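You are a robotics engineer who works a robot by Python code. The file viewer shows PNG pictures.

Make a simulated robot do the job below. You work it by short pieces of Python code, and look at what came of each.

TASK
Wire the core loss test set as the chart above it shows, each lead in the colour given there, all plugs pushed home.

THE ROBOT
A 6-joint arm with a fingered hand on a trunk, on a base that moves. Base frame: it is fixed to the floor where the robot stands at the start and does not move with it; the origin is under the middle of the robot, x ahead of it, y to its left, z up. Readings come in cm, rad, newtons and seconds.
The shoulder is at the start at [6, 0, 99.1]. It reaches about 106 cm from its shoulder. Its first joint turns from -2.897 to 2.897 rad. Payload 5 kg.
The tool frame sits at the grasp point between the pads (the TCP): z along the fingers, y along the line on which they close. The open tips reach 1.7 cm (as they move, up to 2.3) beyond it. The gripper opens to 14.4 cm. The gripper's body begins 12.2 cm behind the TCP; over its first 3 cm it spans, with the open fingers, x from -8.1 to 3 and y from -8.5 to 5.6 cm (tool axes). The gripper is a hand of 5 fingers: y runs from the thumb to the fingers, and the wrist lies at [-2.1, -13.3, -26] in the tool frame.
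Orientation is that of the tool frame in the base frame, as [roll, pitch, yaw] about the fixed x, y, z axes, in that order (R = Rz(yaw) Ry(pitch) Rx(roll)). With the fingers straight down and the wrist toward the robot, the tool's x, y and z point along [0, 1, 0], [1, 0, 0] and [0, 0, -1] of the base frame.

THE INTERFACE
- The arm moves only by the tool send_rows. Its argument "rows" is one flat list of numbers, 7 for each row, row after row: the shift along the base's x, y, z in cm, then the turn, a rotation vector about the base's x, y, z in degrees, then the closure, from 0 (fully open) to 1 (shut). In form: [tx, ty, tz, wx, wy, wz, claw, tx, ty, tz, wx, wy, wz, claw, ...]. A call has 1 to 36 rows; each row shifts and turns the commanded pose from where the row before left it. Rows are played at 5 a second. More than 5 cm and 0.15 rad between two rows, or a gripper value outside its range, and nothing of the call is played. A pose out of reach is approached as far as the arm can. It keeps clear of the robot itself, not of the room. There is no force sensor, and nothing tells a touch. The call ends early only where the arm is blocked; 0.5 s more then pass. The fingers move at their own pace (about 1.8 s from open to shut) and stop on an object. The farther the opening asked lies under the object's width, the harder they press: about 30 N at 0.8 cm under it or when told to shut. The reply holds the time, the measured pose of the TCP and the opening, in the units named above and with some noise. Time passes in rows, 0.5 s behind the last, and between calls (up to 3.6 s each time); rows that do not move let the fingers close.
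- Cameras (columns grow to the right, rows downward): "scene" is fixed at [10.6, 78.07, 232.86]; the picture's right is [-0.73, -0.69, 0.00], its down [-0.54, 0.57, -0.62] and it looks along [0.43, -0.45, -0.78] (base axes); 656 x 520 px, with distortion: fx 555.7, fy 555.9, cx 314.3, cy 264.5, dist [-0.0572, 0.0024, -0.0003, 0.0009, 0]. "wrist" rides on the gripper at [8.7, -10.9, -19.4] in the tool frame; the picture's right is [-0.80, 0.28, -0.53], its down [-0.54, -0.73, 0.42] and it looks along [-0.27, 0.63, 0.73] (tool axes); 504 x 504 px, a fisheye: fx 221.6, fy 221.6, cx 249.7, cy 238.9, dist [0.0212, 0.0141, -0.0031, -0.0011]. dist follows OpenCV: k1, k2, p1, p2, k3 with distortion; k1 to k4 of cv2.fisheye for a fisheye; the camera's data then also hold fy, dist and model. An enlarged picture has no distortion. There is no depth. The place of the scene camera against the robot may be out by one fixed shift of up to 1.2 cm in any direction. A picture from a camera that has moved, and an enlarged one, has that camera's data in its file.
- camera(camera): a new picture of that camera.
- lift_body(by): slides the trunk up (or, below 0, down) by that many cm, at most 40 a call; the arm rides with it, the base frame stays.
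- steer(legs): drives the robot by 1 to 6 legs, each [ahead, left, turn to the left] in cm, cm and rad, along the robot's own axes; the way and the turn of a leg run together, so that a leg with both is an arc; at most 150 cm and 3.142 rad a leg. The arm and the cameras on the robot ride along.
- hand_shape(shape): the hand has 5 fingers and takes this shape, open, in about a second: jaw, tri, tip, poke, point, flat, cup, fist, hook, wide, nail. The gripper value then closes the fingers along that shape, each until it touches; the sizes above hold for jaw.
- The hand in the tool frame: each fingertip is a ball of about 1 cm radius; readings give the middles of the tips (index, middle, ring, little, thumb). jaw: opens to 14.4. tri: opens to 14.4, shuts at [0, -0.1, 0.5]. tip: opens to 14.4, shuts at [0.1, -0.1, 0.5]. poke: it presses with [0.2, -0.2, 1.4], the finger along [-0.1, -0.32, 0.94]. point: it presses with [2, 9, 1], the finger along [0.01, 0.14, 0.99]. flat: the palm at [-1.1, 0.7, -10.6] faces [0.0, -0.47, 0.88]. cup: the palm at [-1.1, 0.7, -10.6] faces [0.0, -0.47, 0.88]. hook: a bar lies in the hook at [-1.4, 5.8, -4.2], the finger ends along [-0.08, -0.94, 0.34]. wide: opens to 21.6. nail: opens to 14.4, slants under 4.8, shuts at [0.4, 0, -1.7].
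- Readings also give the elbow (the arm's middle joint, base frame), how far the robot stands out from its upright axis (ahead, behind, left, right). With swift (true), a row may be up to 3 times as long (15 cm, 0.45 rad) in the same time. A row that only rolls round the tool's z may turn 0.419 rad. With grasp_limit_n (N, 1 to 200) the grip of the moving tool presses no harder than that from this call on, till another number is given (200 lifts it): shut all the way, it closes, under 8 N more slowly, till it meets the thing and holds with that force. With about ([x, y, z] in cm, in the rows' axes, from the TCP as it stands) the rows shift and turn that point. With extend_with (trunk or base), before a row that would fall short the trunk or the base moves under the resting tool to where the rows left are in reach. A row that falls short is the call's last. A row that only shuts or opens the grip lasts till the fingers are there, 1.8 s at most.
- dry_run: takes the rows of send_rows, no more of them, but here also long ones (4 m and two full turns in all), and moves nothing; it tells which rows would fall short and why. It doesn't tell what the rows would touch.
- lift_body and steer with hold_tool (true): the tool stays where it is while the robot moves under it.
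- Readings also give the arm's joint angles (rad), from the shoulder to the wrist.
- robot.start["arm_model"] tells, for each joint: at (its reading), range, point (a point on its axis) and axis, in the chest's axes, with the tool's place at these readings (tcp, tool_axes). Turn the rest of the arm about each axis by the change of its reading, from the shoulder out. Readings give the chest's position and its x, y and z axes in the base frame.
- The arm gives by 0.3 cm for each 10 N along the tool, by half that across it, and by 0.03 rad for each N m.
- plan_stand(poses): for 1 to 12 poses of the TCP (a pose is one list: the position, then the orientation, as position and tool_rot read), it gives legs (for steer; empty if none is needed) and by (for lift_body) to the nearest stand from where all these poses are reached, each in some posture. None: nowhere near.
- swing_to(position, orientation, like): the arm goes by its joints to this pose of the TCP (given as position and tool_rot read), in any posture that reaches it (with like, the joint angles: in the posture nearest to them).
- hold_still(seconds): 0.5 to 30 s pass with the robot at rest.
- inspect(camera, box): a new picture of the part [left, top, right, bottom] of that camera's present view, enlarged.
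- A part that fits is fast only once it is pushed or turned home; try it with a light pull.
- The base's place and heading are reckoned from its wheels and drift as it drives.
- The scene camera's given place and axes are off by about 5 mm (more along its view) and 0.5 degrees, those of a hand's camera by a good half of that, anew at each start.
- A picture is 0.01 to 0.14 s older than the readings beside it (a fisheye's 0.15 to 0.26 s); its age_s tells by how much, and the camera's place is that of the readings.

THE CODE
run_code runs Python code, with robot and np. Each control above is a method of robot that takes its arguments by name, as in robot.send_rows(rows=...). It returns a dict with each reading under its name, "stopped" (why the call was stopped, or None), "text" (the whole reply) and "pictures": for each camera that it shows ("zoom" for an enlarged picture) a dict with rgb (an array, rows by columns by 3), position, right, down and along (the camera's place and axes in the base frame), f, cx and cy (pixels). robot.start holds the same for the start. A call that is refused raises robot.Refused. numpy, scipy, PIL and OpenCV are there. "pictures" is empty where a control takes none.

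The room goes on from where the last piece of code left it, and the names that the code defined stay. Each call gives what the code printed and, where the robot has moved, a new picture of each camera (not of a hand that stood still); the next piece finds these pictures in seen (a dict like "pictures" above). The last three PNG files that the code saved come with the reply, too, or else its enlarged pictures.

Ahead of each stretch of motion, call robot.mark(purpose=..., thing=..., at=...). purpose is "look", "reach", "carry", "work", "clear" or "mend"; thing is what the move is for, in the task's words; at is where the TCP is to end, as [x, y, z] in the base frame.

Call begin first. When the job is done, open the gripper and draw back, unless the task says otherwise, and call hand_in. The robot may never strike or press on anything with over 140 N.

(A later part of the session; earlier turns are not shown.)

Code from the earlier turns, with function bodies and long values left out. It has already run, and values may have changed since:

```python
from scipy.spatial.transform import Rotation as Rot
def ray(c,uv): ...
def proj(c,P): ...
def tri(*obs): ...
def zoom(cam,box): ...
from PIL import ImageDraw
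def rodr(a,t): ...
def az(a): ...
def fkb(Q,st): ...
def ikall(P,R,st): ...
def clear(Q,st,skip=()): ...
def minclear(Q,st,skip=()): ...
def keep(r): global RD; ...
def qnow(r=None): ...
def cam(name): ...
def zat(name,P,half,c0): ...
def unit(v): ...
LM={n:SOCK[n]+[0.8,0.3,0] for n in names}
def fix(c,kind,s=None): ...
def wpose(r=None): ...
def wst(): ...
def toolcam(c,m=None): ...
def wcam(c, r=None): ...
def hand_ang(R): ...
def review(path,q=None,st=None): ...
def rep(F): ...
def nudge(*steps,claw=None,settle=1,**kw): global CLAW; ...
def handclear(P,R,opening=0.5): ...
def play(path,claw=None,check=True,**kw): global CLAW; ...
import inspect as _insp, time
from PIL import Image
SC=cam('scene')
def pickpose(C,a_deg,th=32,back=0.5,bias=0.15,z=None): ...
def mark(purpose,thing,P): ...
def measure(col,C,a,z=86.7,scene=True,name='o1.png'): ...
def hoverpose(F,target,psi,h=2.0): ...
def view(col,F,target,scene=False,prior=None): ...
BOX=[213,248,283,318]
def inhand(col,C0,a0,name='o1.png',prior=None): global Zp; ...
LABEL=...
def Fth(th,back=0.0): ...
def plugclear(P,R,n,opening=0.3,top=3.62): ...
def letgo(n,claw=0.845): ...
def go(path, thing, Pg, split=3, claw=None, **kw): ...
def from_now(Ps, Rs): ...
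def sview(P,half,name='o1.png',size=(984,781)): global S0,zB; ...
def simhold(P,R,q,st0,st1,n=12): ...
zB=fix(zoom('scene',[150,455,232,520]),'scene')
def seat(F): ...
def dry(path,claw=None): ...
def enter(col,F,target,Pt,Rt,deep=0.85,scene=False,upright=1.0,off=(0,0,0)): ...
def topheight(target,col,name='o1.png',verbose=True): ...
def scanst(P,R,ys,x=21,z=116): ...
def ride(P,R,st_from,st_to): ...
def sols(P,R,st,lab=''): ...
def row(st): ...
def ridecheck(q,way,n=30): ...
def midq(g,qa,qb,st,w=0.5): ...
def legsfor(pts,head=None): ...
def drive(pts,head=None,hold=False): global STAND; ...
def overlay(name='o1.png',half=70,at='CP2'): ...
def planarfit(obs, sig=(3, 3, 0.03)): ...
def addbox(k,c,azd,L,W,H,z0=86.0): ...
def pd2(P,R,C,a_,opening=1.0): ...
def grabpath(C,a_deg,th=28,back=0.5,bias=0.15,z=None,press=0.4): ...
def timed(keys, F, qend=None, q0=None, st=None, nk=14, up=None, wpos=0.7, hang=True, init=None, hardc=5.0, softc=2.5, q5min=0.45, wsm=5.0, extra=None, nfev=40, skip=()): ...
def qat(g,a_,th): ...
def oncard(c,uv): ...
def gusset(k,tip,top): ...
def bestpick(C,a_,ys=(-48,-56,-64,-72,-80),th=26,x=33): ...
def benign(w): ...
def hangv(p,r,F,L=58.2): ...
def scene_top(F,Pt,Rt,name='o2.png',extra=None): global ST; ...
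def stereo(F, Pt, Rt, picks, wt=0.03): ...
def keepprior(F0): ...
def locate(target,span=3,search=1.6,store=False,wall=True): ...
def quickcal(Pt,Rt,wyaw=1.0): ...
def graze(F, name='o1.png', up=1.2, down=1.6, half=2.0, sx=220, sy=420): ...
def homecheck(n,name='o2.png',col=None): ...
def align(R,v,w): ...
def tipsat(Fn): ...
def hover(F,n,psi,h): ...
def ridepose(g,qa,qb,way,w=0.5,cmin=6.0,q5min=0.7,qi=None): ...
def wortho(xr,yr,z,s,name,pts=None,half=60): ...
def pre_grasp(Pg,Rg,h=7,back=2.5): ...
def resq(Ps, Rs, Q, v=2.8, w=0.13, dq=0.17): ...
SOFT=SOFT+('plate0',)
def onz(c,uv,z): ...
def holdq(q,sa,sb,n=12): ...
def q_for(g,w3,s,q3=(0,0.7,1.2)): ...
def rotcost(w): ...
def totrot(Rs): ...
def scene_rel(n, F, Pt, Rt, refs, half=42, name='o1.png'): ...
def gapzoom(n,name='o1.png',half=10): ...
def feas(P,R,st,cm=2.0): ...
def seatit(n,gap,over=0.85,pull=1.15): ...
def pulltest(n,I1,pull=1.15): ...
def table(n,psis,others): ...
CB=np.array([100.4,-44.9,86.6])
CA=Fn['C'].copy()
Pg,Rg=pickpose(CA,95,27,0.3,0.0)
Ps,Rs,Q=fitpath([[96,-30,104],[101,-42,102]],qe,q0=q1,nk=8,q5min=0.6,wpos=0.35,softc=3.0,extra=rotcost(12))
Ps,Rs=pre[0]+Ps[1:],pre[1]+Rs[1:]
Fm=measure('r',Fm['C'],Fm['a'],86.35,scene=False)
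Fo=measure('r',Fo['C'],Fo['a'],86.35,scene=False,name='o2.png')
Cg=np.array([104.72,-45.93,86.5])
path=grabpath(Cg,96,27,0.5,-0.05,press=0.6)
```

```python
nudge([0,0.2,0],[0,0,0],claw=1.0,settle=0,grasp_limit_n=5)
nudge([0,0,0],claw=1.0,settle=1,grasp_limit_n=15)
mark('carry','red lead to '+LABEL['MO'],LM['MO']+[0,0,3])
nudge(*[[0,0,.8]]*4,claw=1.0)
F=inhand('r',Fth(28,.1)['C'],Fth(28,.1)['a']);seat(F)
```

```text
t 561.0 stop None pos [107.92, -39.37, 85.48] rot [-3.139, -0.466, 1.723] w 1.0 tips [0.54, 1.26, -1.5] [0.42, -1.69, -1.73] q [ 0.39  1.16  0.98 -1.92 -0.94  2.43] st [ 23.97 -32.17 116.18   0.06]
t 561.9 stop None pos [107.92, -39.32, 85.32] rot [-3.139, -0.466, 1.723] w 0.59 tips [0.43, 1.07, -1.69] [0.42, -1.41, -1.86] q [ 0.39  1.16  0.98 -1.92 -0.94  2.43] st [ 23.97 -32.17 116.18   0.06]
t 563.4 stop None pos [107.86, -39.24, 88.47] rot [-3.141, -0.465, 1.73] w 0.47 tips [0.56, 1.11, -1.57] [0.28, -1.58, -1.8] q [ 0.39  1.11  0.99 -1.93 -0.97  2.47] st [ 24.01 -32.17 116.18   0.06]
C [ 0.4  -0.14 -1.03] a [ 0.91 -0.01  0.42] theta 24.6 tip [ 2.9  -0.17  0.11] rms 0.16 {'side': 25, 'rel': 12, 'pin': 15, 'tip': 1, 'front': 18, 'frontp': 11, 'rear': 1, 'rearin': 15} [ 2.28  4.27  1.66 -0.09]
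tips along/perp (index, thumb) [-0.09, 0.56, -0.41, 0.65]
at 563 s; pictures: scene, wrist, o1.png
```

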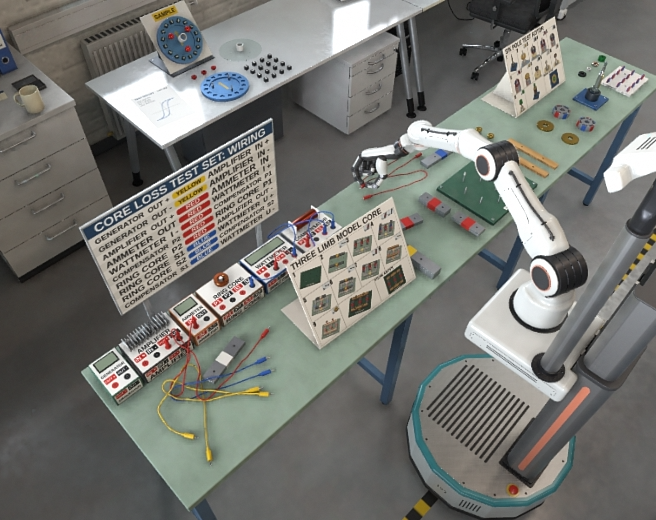

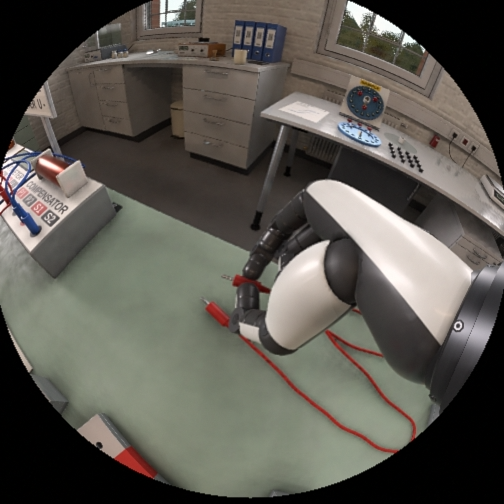

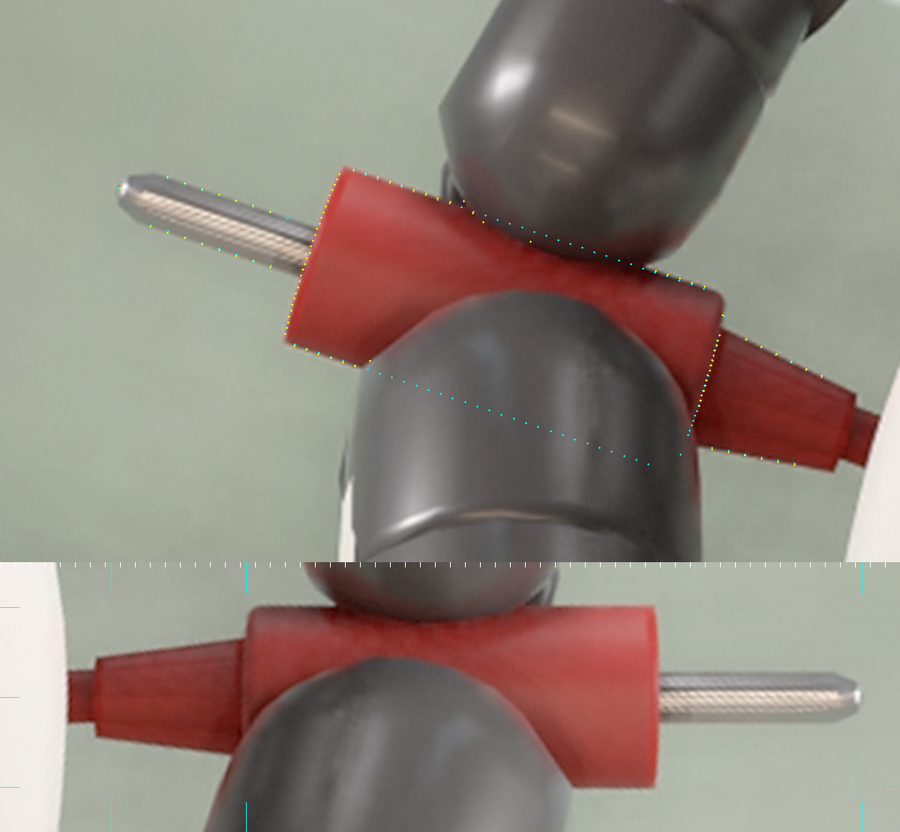

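```python
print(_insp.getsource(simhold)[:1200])
st0=wst();print(hangv(*fkb(qnow()[None],st0)[:2],F))
A=timed([(10,(99,-54,58)),(20,(93,-54,86)),(27,(85,-50,95)),(42,(63,-40,97))],F,None,nk=12,up=([0,8,16,42],[0,1,5,5]),q5min=0.6)
print(minclear(A[2],st0,SOFT))
```

```text
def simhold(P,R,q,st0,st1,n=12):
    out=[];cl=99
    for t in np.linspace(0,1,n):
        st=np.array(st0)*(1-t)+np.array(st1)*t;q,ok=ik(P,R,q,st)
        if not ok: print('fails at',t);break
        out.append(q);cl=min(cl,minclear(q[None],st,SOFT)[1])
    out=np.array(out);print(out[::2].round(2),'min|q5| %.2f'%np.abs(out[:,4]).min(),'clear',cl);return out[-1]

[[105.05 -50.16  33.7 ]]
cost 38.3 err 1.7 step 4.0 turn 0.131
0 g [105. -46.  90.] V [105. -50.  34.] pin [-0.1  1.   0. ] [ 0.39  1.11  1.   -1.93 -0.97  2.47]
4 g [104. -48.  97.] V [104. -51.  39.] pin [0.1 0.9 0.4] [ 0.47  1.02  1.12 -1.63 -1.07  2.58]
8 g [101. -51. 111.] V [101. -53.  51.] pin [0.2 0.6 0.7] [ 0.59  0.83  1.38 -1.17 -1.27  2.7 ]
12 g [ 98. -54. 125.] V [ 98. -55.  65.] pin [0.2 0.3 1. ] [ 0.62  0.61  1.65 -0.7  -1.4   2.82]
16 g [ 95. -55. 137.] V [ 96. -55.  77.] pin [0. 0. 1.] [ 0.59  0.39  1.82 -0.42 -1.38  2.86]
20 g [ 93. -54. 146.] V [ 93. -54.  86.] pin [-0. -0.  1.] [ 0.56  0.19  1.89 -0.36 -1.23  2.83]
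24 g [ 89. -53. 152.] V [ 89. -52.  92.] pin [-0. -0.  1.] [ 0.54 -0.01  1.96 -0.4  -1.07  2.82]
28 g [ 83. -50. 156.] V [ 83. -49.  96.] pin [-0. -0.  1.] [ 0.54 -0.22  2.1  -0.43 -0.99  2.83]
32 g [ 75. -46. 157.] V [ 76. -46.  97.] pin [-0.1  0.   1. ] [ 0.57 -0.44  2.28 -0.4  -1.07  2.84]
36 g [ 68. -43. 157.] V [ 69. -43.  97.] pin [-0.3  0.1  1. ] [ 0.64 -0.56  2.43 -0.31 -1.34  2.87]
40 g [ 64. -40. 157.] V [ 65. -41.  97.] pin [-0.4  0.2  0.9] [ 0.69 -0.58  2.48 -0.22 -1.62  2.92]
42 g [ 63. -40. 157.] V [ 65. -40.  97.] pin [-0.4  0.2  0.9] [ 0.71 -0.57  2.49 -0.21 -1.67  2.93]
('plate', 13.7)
at 563 s; pictures: none, as the robot has not moved
```

```python
A=timed([(9,(99,-54,57)),(18,(94,-53,85)),(24,(92.5,-48,100)),(36,(92,-33,107))],F,None,nk=11,up=([0,8,16,36],[0,1,5,5]),q5min=0.6)
print(minclear(A[2],st0,SOFT));sL=np.array([21,42,st0[2],0.]);print(ridecheck(A[2][-1],[np.array(st0),sL]))
qMO=[q for q in ikall(*hoverpose(F,'MO',76,2.6),list(sL)) if q[4]<0][0];print(qMO)
B_=timed([(10,(82,53,101)),(20,(69,63,90))],F,None,q0=A[2][-1],st=list(sL),nk=8,up=([0,20],[4,3]),q5min=0.6)
C_=timed([(8,(73,59,80)),(18,(84,48,65)),(28,(94,38,52)),(36,None)],F,qMO,q0=B_[2][-1],st=list(sL),nk=12,q5min=0.55,wpos=0.5)
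```

```text
cost 12.2 err 0.2 step 4.2 turn 0.131
0 g [105. -46.  90.] V [105. -50.  34.] pin [-0.1  1.   0. ] [ 0.39  1.11  1.   -1.93 -0.97  2.47]
4 g [104. -48.  98.] V [103. -51.  40.] pin [0.1 0.9 0.4] [ 0.48  1.    1.14 -1.63 -1.07  2.58]
8 g [101. -52. 113.] V [100. -54.  53.] pin [0.2 0.6 0.7] [ 0.6   0.78  1.42 -1.17 -1.26  2.7 ]
12 g [ 97. -54. 127.] V [ 97. -54.  67.] pin [0.2 0.2 1. ] [ 0.62  0.54  1.7  -0.7  -1.37  2.82]
16 g [ 95. -54. 139.] V [ 95. -54.  79.] pin [0.1 0.  1. ] [ 0.58  0.31  1.85 -0.44 -1.31  2.86]
20 g [ 93. -52. 151.] V [ 93. -52.  91.] pin [-0. -0.  1.] [ 0.52  0.13  1.84 -0.41 -1.12  2.85]
24 g [ 92. -48. 160.] V [ 92. -48. 100.] pin [-0. -0.  1.] [ 0.44  0.01  1.77 -0.49 -0.89  2.85]
28 g [ 92. -42. 165.] V [ 92. -42. 105.] pin [-0. -0.  1.] [ 0.33 -0.06  1.72 -0.57 -0.72  2.85]
32 g [ 92. -36. 167.] V [ 92. -36. 107.] pin [-0. -0.  1.] [ 0.23 -0.09  1.69 -0.62 -0.62  2.85]
36 g [ 92. -33. 167.] V [ 92. -33. 107.] pin [-0.  0.  1.] [ 0.18 -0.1   1.69 -0.64 -0.6   2.85]
36 g [ 92. -33. 167.] V [ 92. -33. 107.] pin [-0.  0.  1.] [ 0.18 -0.1   1.69 -0.64 -0.6   2.85]
('plate', 14.4)
('chart', 24.2)
[-0.25  0.98  1.28  2.12 -1.43 -1.83]
cost 1.7 err 0.3 step 2.7 turn 0.036
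0 g [ 91.  43. 167.] V [ 92.  43. 107.] pin [-0.  0.  1.] [ 0.18 -0.1   1.69 -0.64 -0.6   2.85]
4 g [ 90.  45. 166.] V [ 90.  45. 106.] pin [-0. -0.  1.] [ 0.16 -0.14  1.76 -0.62 -0.63  2.85]
8 g [ 85.  49. 163.] V [ 85.  50. 103.] pin [-0. -0.  1.] [ 0.1  -0.26  1.93 -0.57 -0.72  2.85]
12 g [ 78.  55. 158.] V [78. 56. 98.] pin [-0.  0.  1.] [ 0.03 -0.4   2.16 -0.54 -0.83  2.85]
16 g [ 72.  60. 153.] V [72. 61. 93.] pin [-0.   0.1  1. ] [-0.04 -0.52  2.36 -0.55 -0.95  2.85]
20 g [ 69.  63. 150.] V [69. 63. 90.] pin [-0.   0.1  1. ] [-0.07 -0.55  2.43 -0.57 -1.    2.86]
20 g [ 69.  63. 150.] V [69. 63. 90.] pin [-0.   0.1  1. ] [-0.07 -0.55  2.43 -0.57 -1.    2.86]
cost 19.3 err 1.5 step 2.8 turn 0.129
0 g [ 69.  63. 150.] V [69. 63. 90.] pin [-0.   0.1  1. ] [-0.07 -0.55  2.43 -0.57 -1.    2.86]
4 g [ 70.  63. 147.] V [70. 62. 87.] pin [-0.1  0.4  0.9] [-0.   -0.52  2.42 -0.69 -1.03  2.67]
8 g [ 72.  61. 139.] V [73. 59. 80.] pin [-0.3  0.7  0.6] [ 0.08 -0.45  2.42 -0.84 -1.06  2.26]
12 g [ 76.  58. 131.] V [77. 55. 74.] pin [-0.3  0.9  0.2] [ 0.13 -0.33  2.42 -0.84 -1.07  1.7 ]
16 g [ 81.  55. 124.] V [82. 50. 68.] pin [-0.2  1.  -0.1] [ 0.11 -0.16  2.43 -0.6  -1.04  1.06]
20 g [ 87.  50. 116.] V [87. 46. 62.] pin [ 0.1  0.9 -0.4] [ 0.01  0.05  2.41 -0.06 -1.03  0.37]
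24 g [ 94.  45. 109.] V [91. 41. 56.] pin [ 0.4  0.7 -0.6] [-0.16  0.32  2.24  0.65 -1.07 -0.3 ]
28 g [ 98.  40. 103.] V [94. 38. 52.] pin [ 0.4  0.4 -0.8] [-0.26  0.6   1.89  1.37 -1.16 -0.93]
32 g [ 99.  36. 101.] V [95. 35. 52.] pin [ 0.3  0.1 -1. ] [-0.26  0.82  1.49  1.9  -1.32 -1.5 ]
36 g [99. 34. 98.] V [94. 35. 50.] pin [ 0.  0. -1.] [-0.25  0.98  1.28  2.12 -1.43 -1.83]
36 g [99. 34. 98.] V [94. 35. 50.] pin [ 0.  0. -1.] [-0.25  0.98  1.28  2.12 -1.43 -1.83]
at 563 s; pictures: none, as the robot has not moved
```

```python
path=list(zip(*from_now(A[0],A[1])))[1:];review(path);assert dry(path,1.0)
play(path,1.0)
F=inhand('r',F['C'],F['a']);seat(F);sview([92,-35,120],130,'o2.png')
```

```text
ok True 36 / 36 qend [ 0.18 -0.1   1.69 -0.64 -0.6   2.85] min|q5| 0.60 maxstep [0.03 0.06 0.08 0.12 0.06 0.03] lim 0.15 {'bench': 3.6, 'top': 5.6}
t 571.6 stop None pos [95.19, -26.37, 167.63] rot [-0.011, -1.135, -2.182] w 0.26 tips [0.42, 0.98, -1.57] [0.28, -1.58, -1.8] q [ 0.18 -0.1   1.69 -0.63 -0.6   2.85] st [ 24.   -32.19 116.17   0.06]
  err [-0.12  0.   -0.04] [ 4. -4.  1.] rows 36
C [ 0.34 -0.15 -0.89] a [ 0.93 -0.03  0.37] theta 22.0 tip [ 2.89 -0.25  0.14] rms 0.16 {'side': 7, 'rel': 12, 'pin': 16, 'tip': 0, 'front': 11, 'frontp': 11, 'rear': 1, 'rearin': 12} [ 2.93  5.92 -2.15 -0.18]
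tips along/perp (index, thumb) [-0.22, 0.66, -0.35, 0.82]
at 576 s; pictures: scene, wrist, o1.png, o2.png
```

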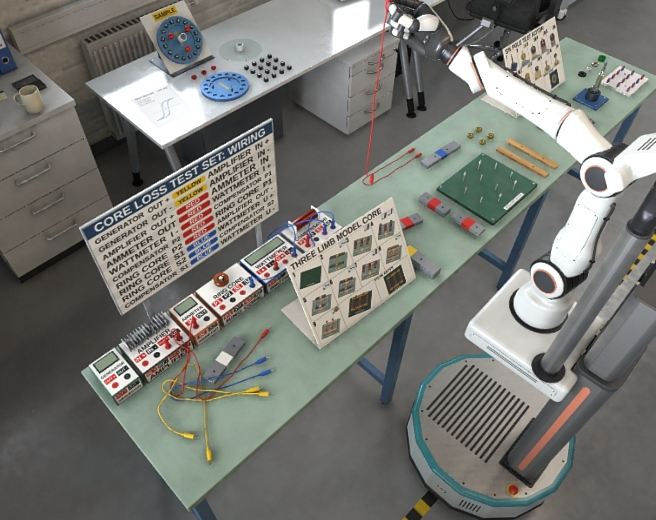

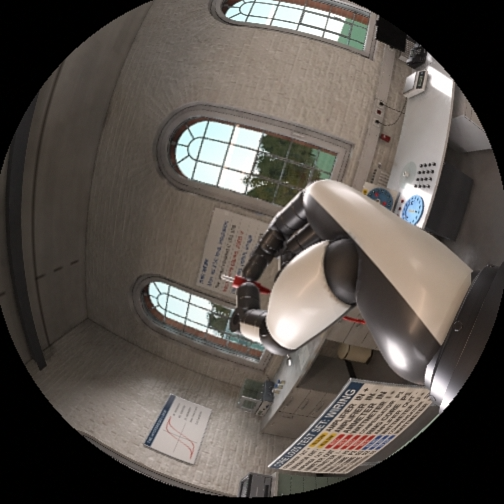

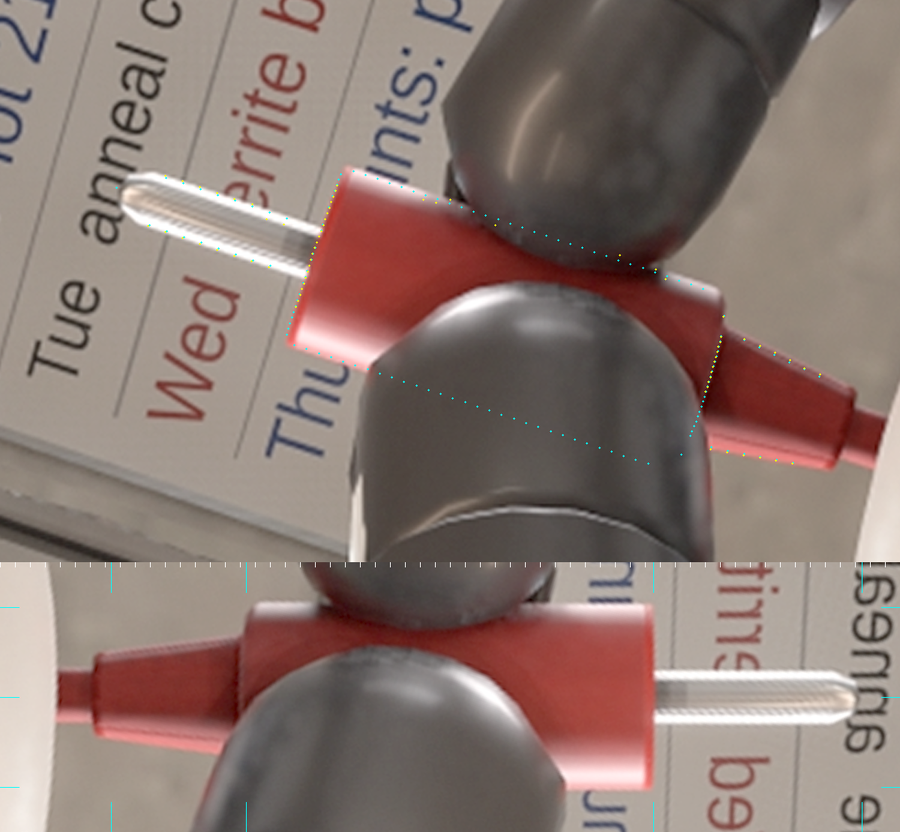

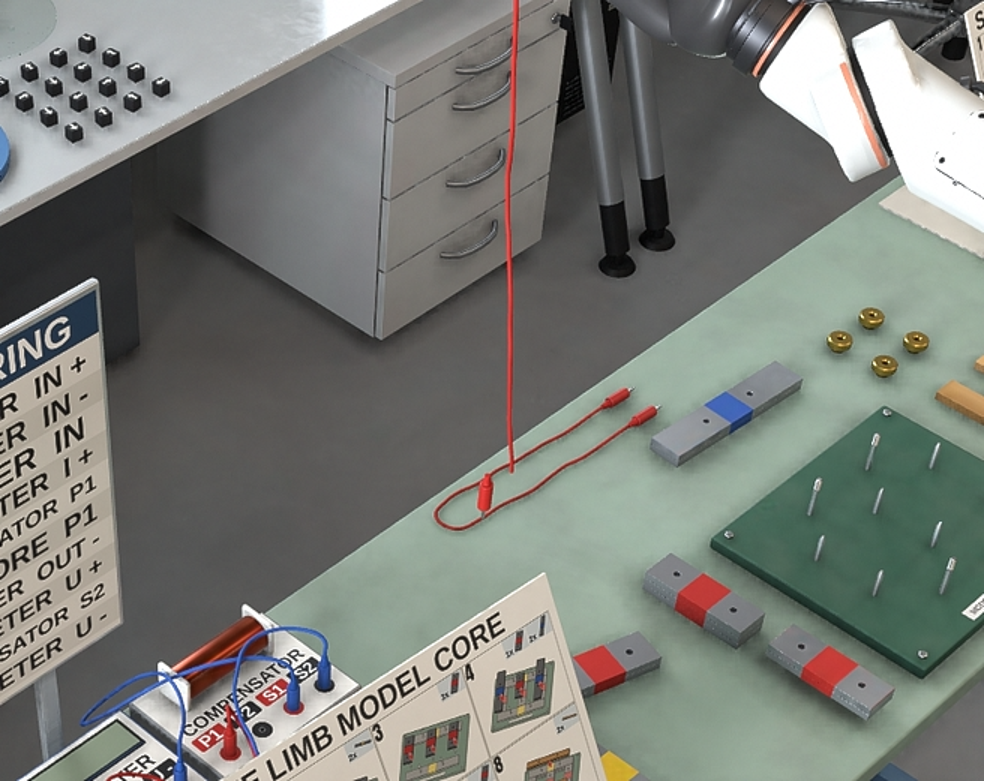

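```python
drive([sL],head=0.0)
print(RD['gripper_width'])
```

```text
legs [[-0.213, 76.135, -0.002]]
t 584.2 stop None pos [91.19, 49.91, 167.68] rot [-0.015, -1.133, -2.176] w 0.22 tips [0.54, 1.05, -1.62] [0.28, -1.58, -1.8] q [ 0.18 -0.1   1.69 -0.63 -0.6   2.85] st [ 19.92  44.15 116.15   0.06]
stand 13 [ 21.35  42.31 116.06   0.  ]
0.22
at 585 s; pictures: scene, wrist
```

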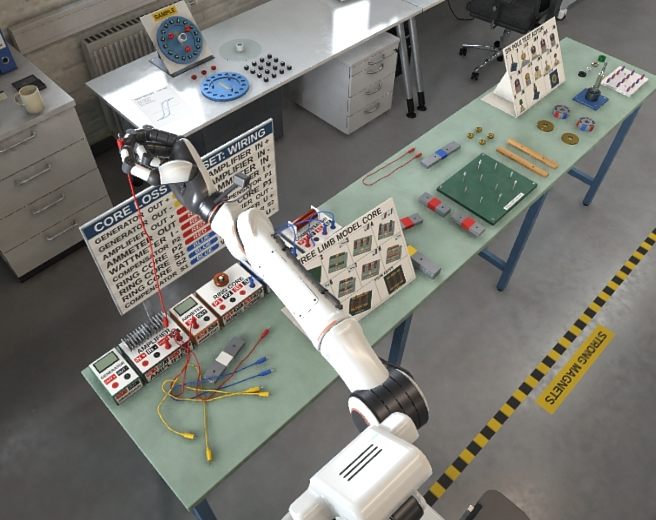

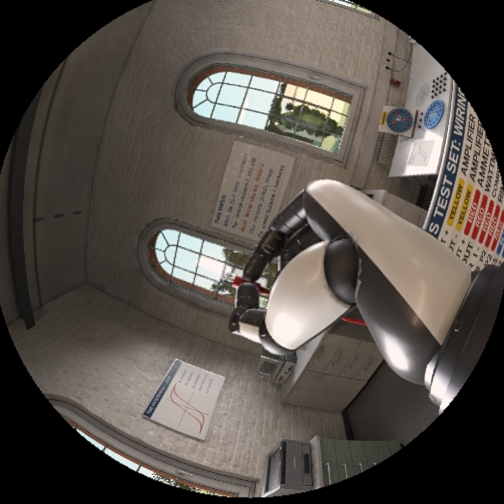

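```python
P,R=wpose();Cw=P+R@F['C'];zs=fix(zat('scene',Cw,27,SC),'scene');I=Image.fromarray(zs['rgb']).resize((1312,1042),Image.BICUBIC);D=ImageDraw.Draw(I)
for t in (2.746,1.36,-1.36,-2.27):
    u=(proj(zs,P+R@(F['C']+t*F['a']))+.5)*2;D.ellipse([u[0]-3,u[1]-3,u[0]+3,u[1]+3],outline='lime');print(u)
I.save('o1.png');print(Cw)
```

```text
[712.59 294.27]
[750.89 438.02]
[823.68 711.25]
[847.36 800.13]
[ 92.11  43.54 167.52]
at 589 s; pictures: o1.png
```

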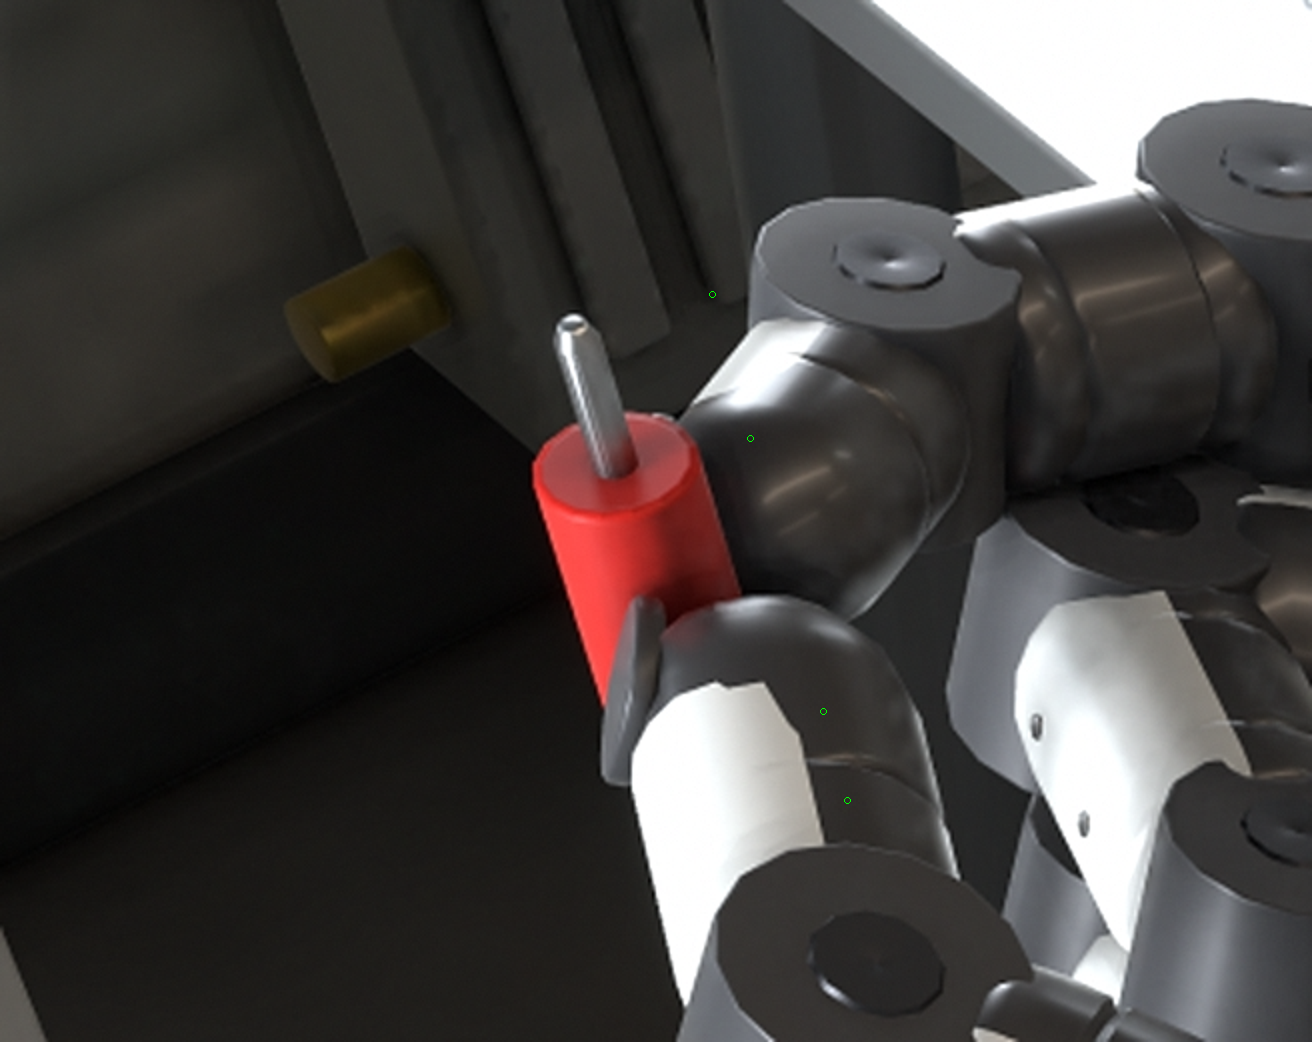

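```python
X0=P+R@(F['C']+1.36*F['a']);X1=onz(zs,np.array([616,466])/2-.5,X0[2]);print(X1-X0);quickcal(P+(X1-X0),R)
st=wst();Ph,Rh=hover(F,'MO',76,3.2);qMO=[q for q in ikall(Ph,Rh,st) if q[4]<0][0];print(qMO)
B_=timed([(11,(81,54,101)),(22,(68.5,63.5,90))],F,None,nk=8,up=([0,22],[4,3]),q5min=0.6)
C_=timed([(4,(69,63,86.5)),(10,(73.5,58.5,79)),(20,(85,47,66)),(29,(94,38,56)),(36,None)],F,qMO,q0=B_[2][-1],nk=12,q5min=0.55,wpos=0.5,softc=3.5,extra=lambda t,X,p,r,Q:8*np.diff(r,axis=0))
print(minclear(C_[2],st,SOFT),{k:round(float(v.min()),1) for k,v in clear(C_[2],st).items() if v.min()<6})
sview([90,45,108],70,'o1.png')
```

```text
[0.46 0.92 0.  ]
stand 13 [ 0.73 -4.97 -0.1   0.    0.   -0.05] [ 21.8   43.23 116.06   0.  ]
[-0.24  0.96  1.32  2.08 -1.47 -1.78]
cost 3.0 err 0.6 step 2.5 turn 0.039
0 g [ 92.  44. 167.] V [ 93.  45. 107.] pin [-0.1 -0.   1. ] [ 0.18 -0.1   1.69 -0.63 -0.6   2.85]
4 g [ 90.  46. 166.] V [ 91.  46. 106.] pin [-0. -0.  1.] [ 0.16 -0.16  1.76 -0.63 -0.6   2.85]
8 g [ 85.  50. 164.] V [ 86.  50. 104.] pin [-0. -0.  1.] [ 0.12 -0.29  1.93 -0.62 -0.65  2.85]
12 g [ 79.  55. 160.] V [ 79.  55. 100.] pin [-0. -0.  1.] [ 0.06 -0.43  2.15 -0.58 -0.77  2.85]
16 g [ 73.  59. 155.] V [73. 60. 94.] pin [-0.1  0.   1. ] [ 0.02 -0.53  2.34 -0.56 -0.95  2.85]
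20 g [ 69.  63. 151.] V [70. 63. 91.] pin [-0.1  0.1  1. ] [-0.   -0.56  2.43 -0.58 -1.1   2.87]
22 g [ 69.  63. 150.] V [69. 64. 90.] pin [-0.1  0.1  1. ] [-0.   -0.55  2.44 -0.59 -1.13  2.88]
cost 43.6 err 0.9 step 2.6 turn 0.125
0 g [ 69.  63. 150.] V [69. 64. 90.] pin [-0.1  0.1  1. ] [-0.   -0.55  2.44 -0.59 -1.13  2.88]
4 g [ 69.  64. 147.] V [69. 63. 87.] pin [-0.2  0.4  0.9] [ 0.06 -0.55  2.43 -0.79 -1.12  2.74]
8 g [ 71.  62. 141.] V [72. 60. 82.] pin [-0.2  0.7  0.7] [ 0.09 -0.55  2.42 -0.99 -0.99  2.45]
12 g [ 75.  59. 135.] V [76. 57. 77.] pin [-0.2  0.9  0.4] [ 0.07 -0.49  2.43 -0.99 -0.77  1.96]
16 g [ 80.  56. 128.] V [81. 52. 71.] pin [-0.1  1.   0.1] [ 0.02 -0.37  2.44 -0.69 -0.58  1.27]
20 g [ 86.  51. 122.] V [85. 47. 66.] pin [ 0.1  1.  -0.2] [-0.04 -0.19  2.41 -0.08 -0.54  0.43]
24 g [ 92.  47. 115.] V [90. 43. 61.] pin [ 0.3  0.8 -0.5] [-0.13  0.07  2.26  0.66 -0.66 -0.39]
28 g [ 97.  42. 108.] V [94. 39. 57.] pin [ 0.4  0.5 -0.8] [-0.22  0.39  1.97  1.36 -0.92 -1.07]
32 g [ 99.  37. 102.] V [95. 36. 53.] pin [ 0.2  0.2 -1. ] [-0.25  0.74  1.58  1.87 -1.24 -1.55]
36 g [99. 35. 98.] V [94. 35. 51.] pin [ 0.  0. -1.] [-0.24  0.96  1.32  2.08 -1.47 -1.78]
36 g [99. 35. 98.] V [94. 35. 51.] pin [ 0.  0. -1.] [-0.24  0.96  1.32  2.08 -1.47 -1.78]
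('chart', 4.8) {'chart': 4.8, 'boxes': 4.5, 'sink': 5.1, 'pAO+': 2.3, 'pAO-': 1.7, 'pMI': 1.1}
at 594 s; pictures: o1.png
```

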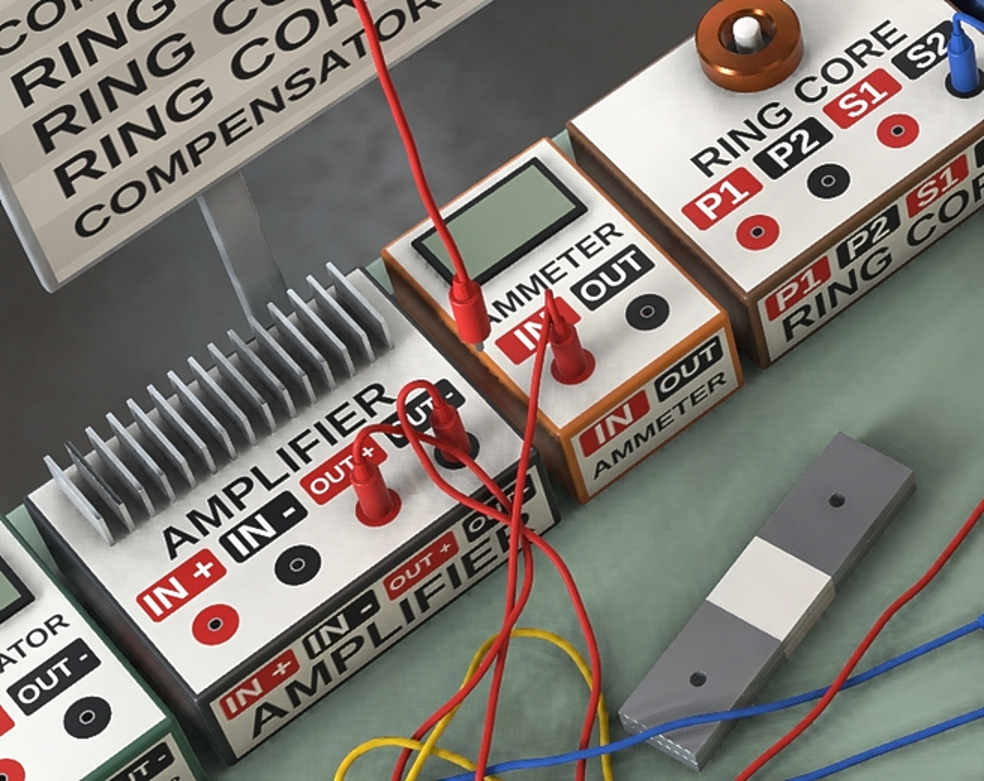

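```python
path=list(zip(*from_now(B_[0],B_[1])))[1:];review(path);assert dry(path,1.0)
play(path+[path[-1]],1.0)
P,R=wpose();V=hangv(P[None],R[None],F)[0];sview(V,55,'o1.png');I=Image.open('o1.png');D=ImageDraw.Draw(I)
for X in (V,[V[0],V[1],86]):
    u=(proj(zB,np.array(X))+.5)*1.5;D.ellipse([u[0]-4,u[1]-4,u[0]+4,u[1]+4],outline='lime')
I.save('o1.png');print(V)
```

```text
ok True 22 / 22 qend [-0.   -0.55  2.44 -0.59 -1.13  2.88] min|q5| 0.60 maxstep [0.01 0.04 0.06 0.01 0.05 0.01] lim 0.13 {}
t 600.1 stop None pos [65.8, 68.52, 150.62] rot [0.36, -1.238, -2.038] w 0.22 tips [0.53, 0.99, -1.66] [0.13, -1.53, -1.71] q [-0.01 -0.55  2.44 -0.58 -1.13  2.86] st [ 19.72  44.21 116.14   0.06]
  err [ 0.05  0.12 -0.14] [-0. -4. -3.] rows 23
[69.   63.89 90.12]
at 601 s; pictures: scene, wrist, o1.png
```

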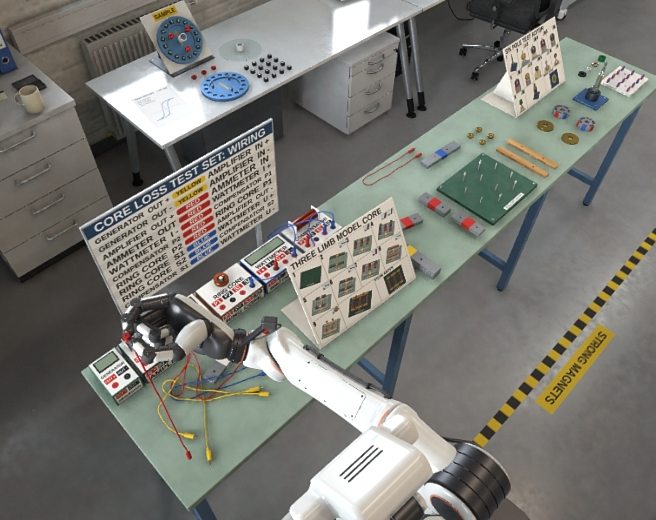

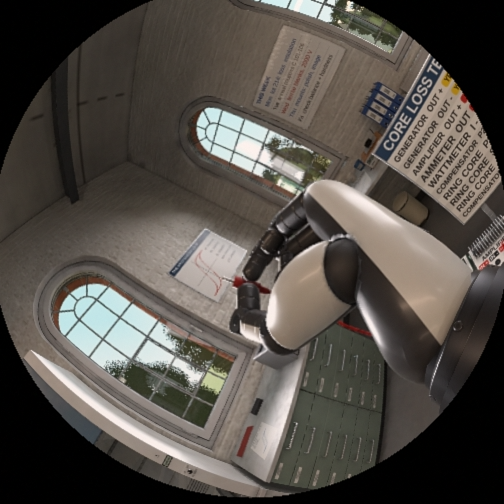

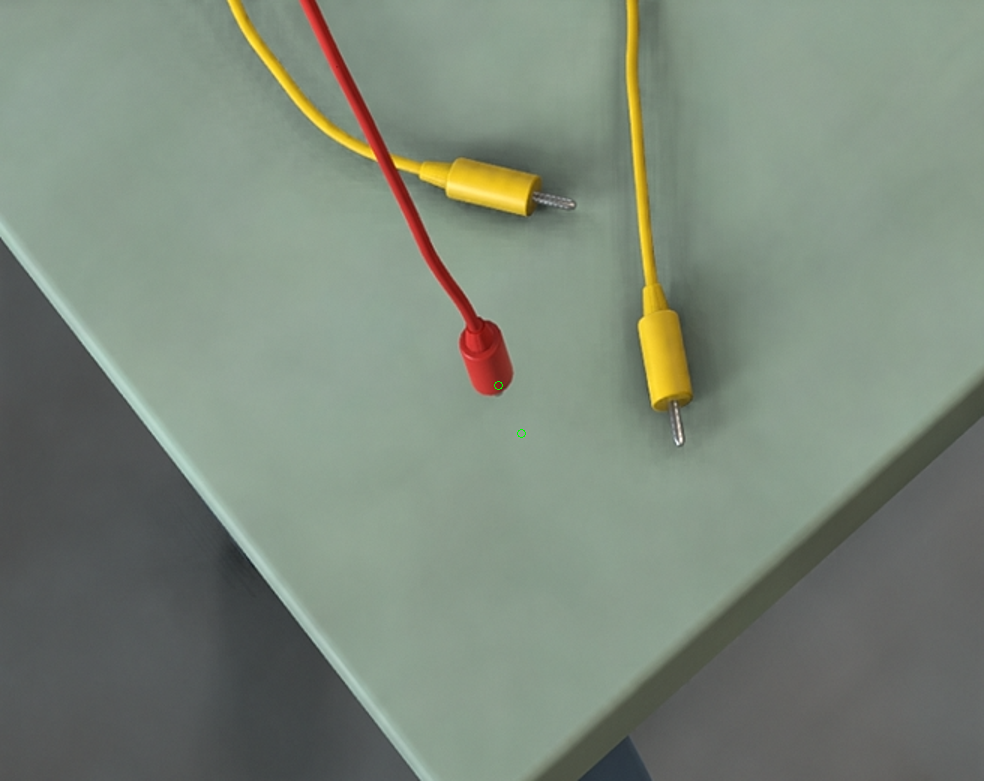

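```python
path=list(zip(*from_now(C_[0],C_[1])))[1:];review(path);assert dry(path,1.0)
mark('carry','red lead to '+LABEL['MO'],Ph);play(path,1.0)
F,Pt,Rt=view('r',F,'MO',True);seat(F);overlay('o3.png',half=50,at='MO')
```

```text
ok True 36 / 36 qend [-0.24  0.97  1.31  2.08 -1.47 -1.79] min|q5| 0.54 maxstep [0.03 0.09 0.1  0.19 0.08 0.21] lim 0.13 {'chart': 4.8, 'boxes': 4.5, 'sink': 5.1, 'pAO+': 2.3, 'pAO-': 1.7, 'pMI': 1.1}
t 609.0 stop None pos [97.01, 38.08, 98.18] rot [3.033, 1.19, 1.276] w 0.17 tips [0.42, 1.03, -1.52] [0.32, -1.55, -1.79] q [-0.24  0.96  1.32  2.09 -1.48 -1.78] st [ 19.9   44.16 116.13   0.06]
  err [0.05 0.12 0.11] [-6. -5. -4.] rows 36
C [ 0.35 -0.11 -0.81] a [ 0.93 -0.05  0.36] theta 21.2 tip [ 2.91 -0.23  0.18] rms 0.22 {'side': 25, 'rel': 12, 'pin': 16, 'tip': 1, 'front': 18, 'frontp': 11, 'rear': 1, 'rearin': 10} [ 5.42  3.34  3.29 -0.32]
pnp ['RP1', 'RP2', 'RS1', 'AI-'] e 0.27 shift [-0.76 -0.35  0.19]
tip-socket [-0.67 -0.28  3.46] tilt 0.5
  along view 0.13 across -0.71 axis [-0.    0.01 -1.  ]
tips along/perp (index, thumb) [-0.24, 0.68, -0.31, 0.9]
at 609 s; pictures: scene, wrist, o1.png, o2.png, o3.png
```

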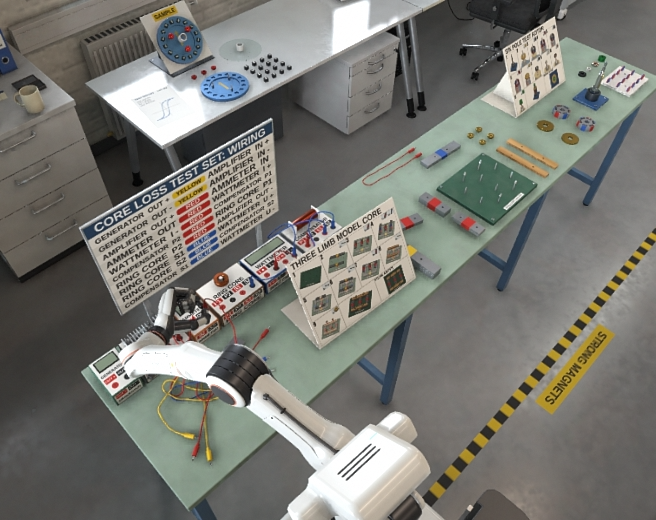

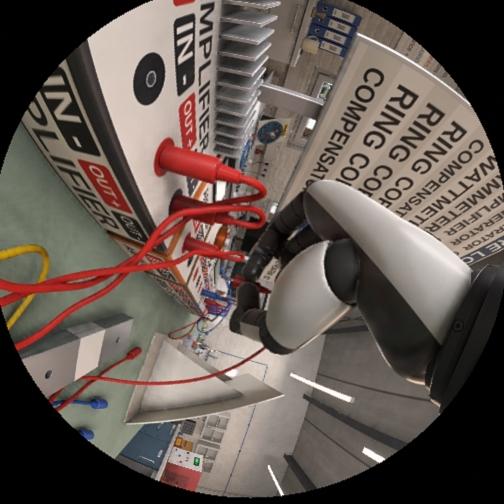

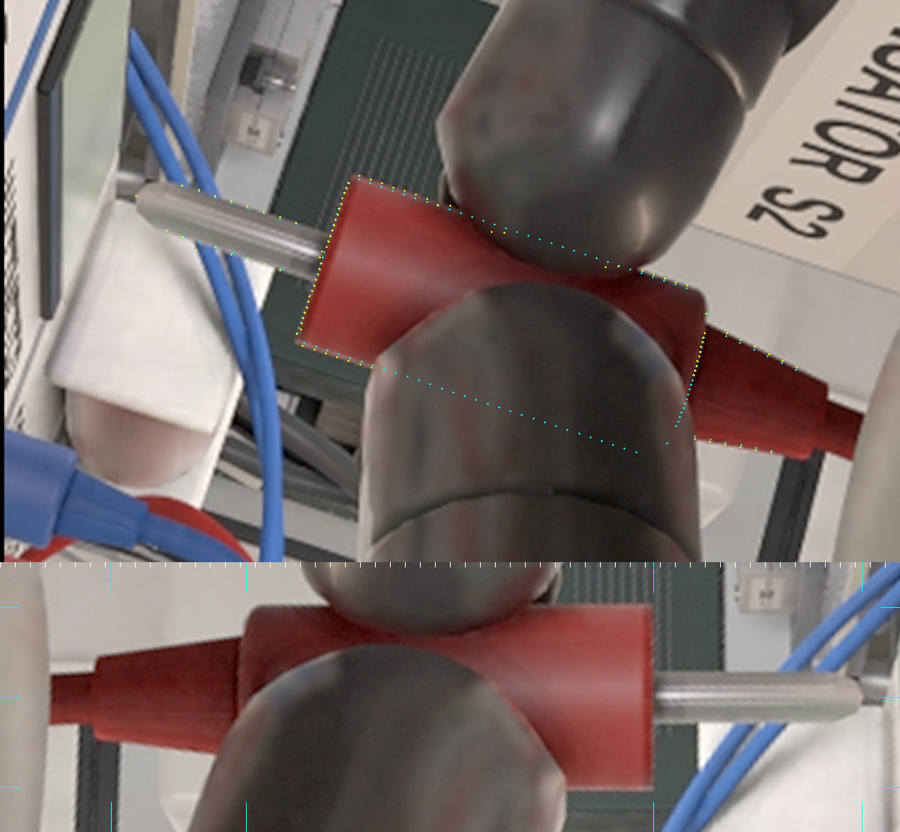

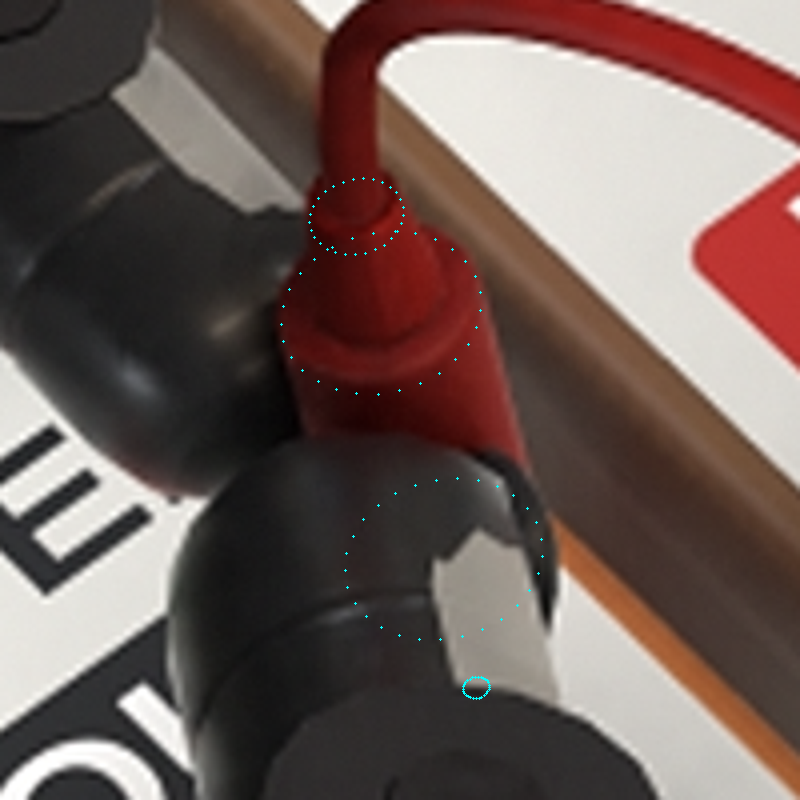

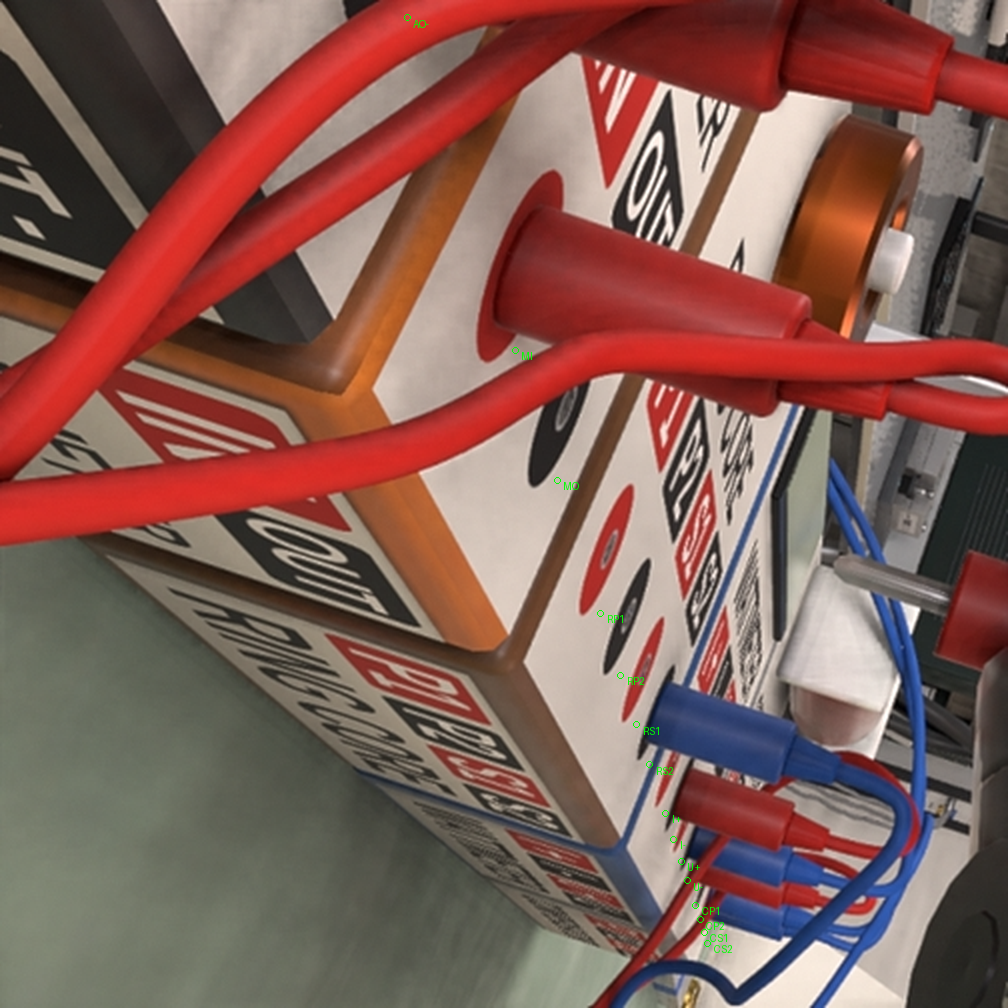

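```python
quickcal(Pt,Rt)
for psi in (68,70,72,74,76,80):
    P,R=hoverpose(F,'MO',psi,-1.55);o,pl=handclear(P,R,0.3);print(psi,{k:round(float(v),1) for k,v in o.items() if v<5 and k[0]!='p'},{k:tuple(np.round(plugclear(P,R,k),2)) for k in ('MI','AO-','AO+')})
print(hand_ang(wpose()[1]))
```

```text
stand 13 [-0.17 -5.29 -0.1   0.    0.   -0.07] [ 21.14  43.73 116.04  -0.01]
68 {'chart': 4.6, 'boxes': -1.1, 'bench': 3.7, 'sink': 1.3} {'MI': (np.float64(0.27), np.float64(13.0)), 'AO-': (np.float64(-0.89), np.float64(11.0)), 'AO+': (np.float64(-0.12), np.float64(12.0))}
70 {'chart': 4.8, 'boxes': -0.2, 'bench': 3.7, 'sink': 1.1} {'MI': (np.float64(0.17), np.float64(13.0)), 'AO-': (np.float64(-0.61), np.float64(11.0)), 'AO+': (np.float64(-0.22), np.float64(12.0))}
72 {'chart': 5.0, 'boxes': 0.5, 'bench': 3.7, 'sink': 0.9} {'MI': (np.float64(0.08), np.float64(13.0)), 'AO-': (np.float64(-0.3), np.float64(11.0)), 'AO+': (np.float64(-0.25), np.float64(12.0))}
74 {'boxes': 0.5, 'bench': 3.7, 'sink': 0.8} {'MI': (np.float64(-0.02), np.float64(13.0)), 'AO-': (np.float64(0.03), np.float64(11.0)), 'AO+': (np.float64(-0.2), np.float64(12.0))}
76 {'boxes': 0.5, 'bench': 3.7, 'sink': 0.7} {'MI': (np.float64(-0.11), np.float64(13.0)), 'AO-': (np.float64(0.36), np.float64(11.0)), 'AO+': (np.float64(-0.07), np.float64(12.0))}
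80 {'boxes': 0.5, 'bench': 3.7, 'sink': 0.7} {'MI': (np.float64(-0.27), np.float64(13.0)), 'AO-': (np.float64(0.3), np.float64(22.0)), 'AO+': (np.float64(0.4), np.float64(12.0))}
(np.float64(75.14856973090822), np.float64(-68.30895526829399))
at 609 s; pictures: none, as the robot has not moved
```

```python
Rs_=rodr([0,0,1],-0.066)@Rot.from_euler('xyz',[-0.015,-1.133,-2.176]).as_matrix();Fs=dict(C=np.array([0.34,-0.15,-0.89]),a=unit(np.array([0.93,-0.03,0.37])))
Ps_=onz(zs,np.array([616,466])/2-.5,168.88)-Rs_@(Fs['C']+1.36*Fs['a'])
zt=dict(zs);zt.update(position=Rs_.T@(zs['position']-Ps_),right=Rs_.T@zs['right'],down=Rs_.T@zs['down'],along=Rs_.T@zs['along'])
zw=zoom('wrist',BOX);ct=toolcam(zw);k=504/800
print(tri((zt,np.array([1140,505])/2-.5),(ct,np.array([690,268])*k)))
for x in (-0.6,-0.3,0): 
    o,d=ray(ct,np.array([690,268])*k);print(x,(o+d*(x-o[0])/d[0]).round(2),end=' | ');o,d=ray(zt,np.array([1140,505])/2-.5);print((o+d*(x-o[0])/d[0]).round(2))
def onx(c,uv,x): o,d=ray(c,uv);return (o+d*(x-o[0])/d[0]).round(2)
print('rim scene',[onx(zt,np.array(p)/2-.5,-0.3).tolist() for p in [(1005,515),(1060,565),(1170,588),(1265,570),(1250,500),(1150,462)]])
print('thumb cap',[onx(zt,np.array([877,962])/2-.5,x).tolist() for x in (1.0,1.3)],'index cap',[onx(zt,np.array([890,262])/2-.5,x).tolist() for x in (1.3,1.6)])
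Image.fromarray(zw['rgb']).resize((800,800),Image.BICUBIC).save('o1.png');print(RD['fingertips'])
sview(LM['MI']+[0,0,4],32,'o2.png')
```

```text
(array([ 0.35,  1.1 , -4.31]), [0.92, 0.92])
-0.6 [-0.6   0.81 -3.93] | [-0.6   3.79 -4.48]
-0.3 [-0.3   0.44 -4.43] | [-0.3   3.41 -4.45]
0 [ 0.    0.07 -4.93] | [ 0.    3.03 -4.42]
rim scene [[-0.3, 2.84, -3.43], [-0.3, 2.41, -3.9], [-0.3, 2.48, -4.76], [-0.3, 3.02, -5.47], [-0.3, 3.85, -5.29], [-0.3, 3.98, -4.49]]
thumb cap [[1.0, -4.4, -2.82], [1.3, -4.75, -2.8]] index cap [[1.3, 3.55, -2.17], [1.6, 3.16, -2.14]]
[[0.42, 1.03, -1.52], [-1.2, -0.22, -8.46], [-3.64, -0.55, -9.3], [-5.35, -0.69, -10.04], [0.32, -1.55, -1.79]]
at 609 s; pictures: o1.png, o2.png
```

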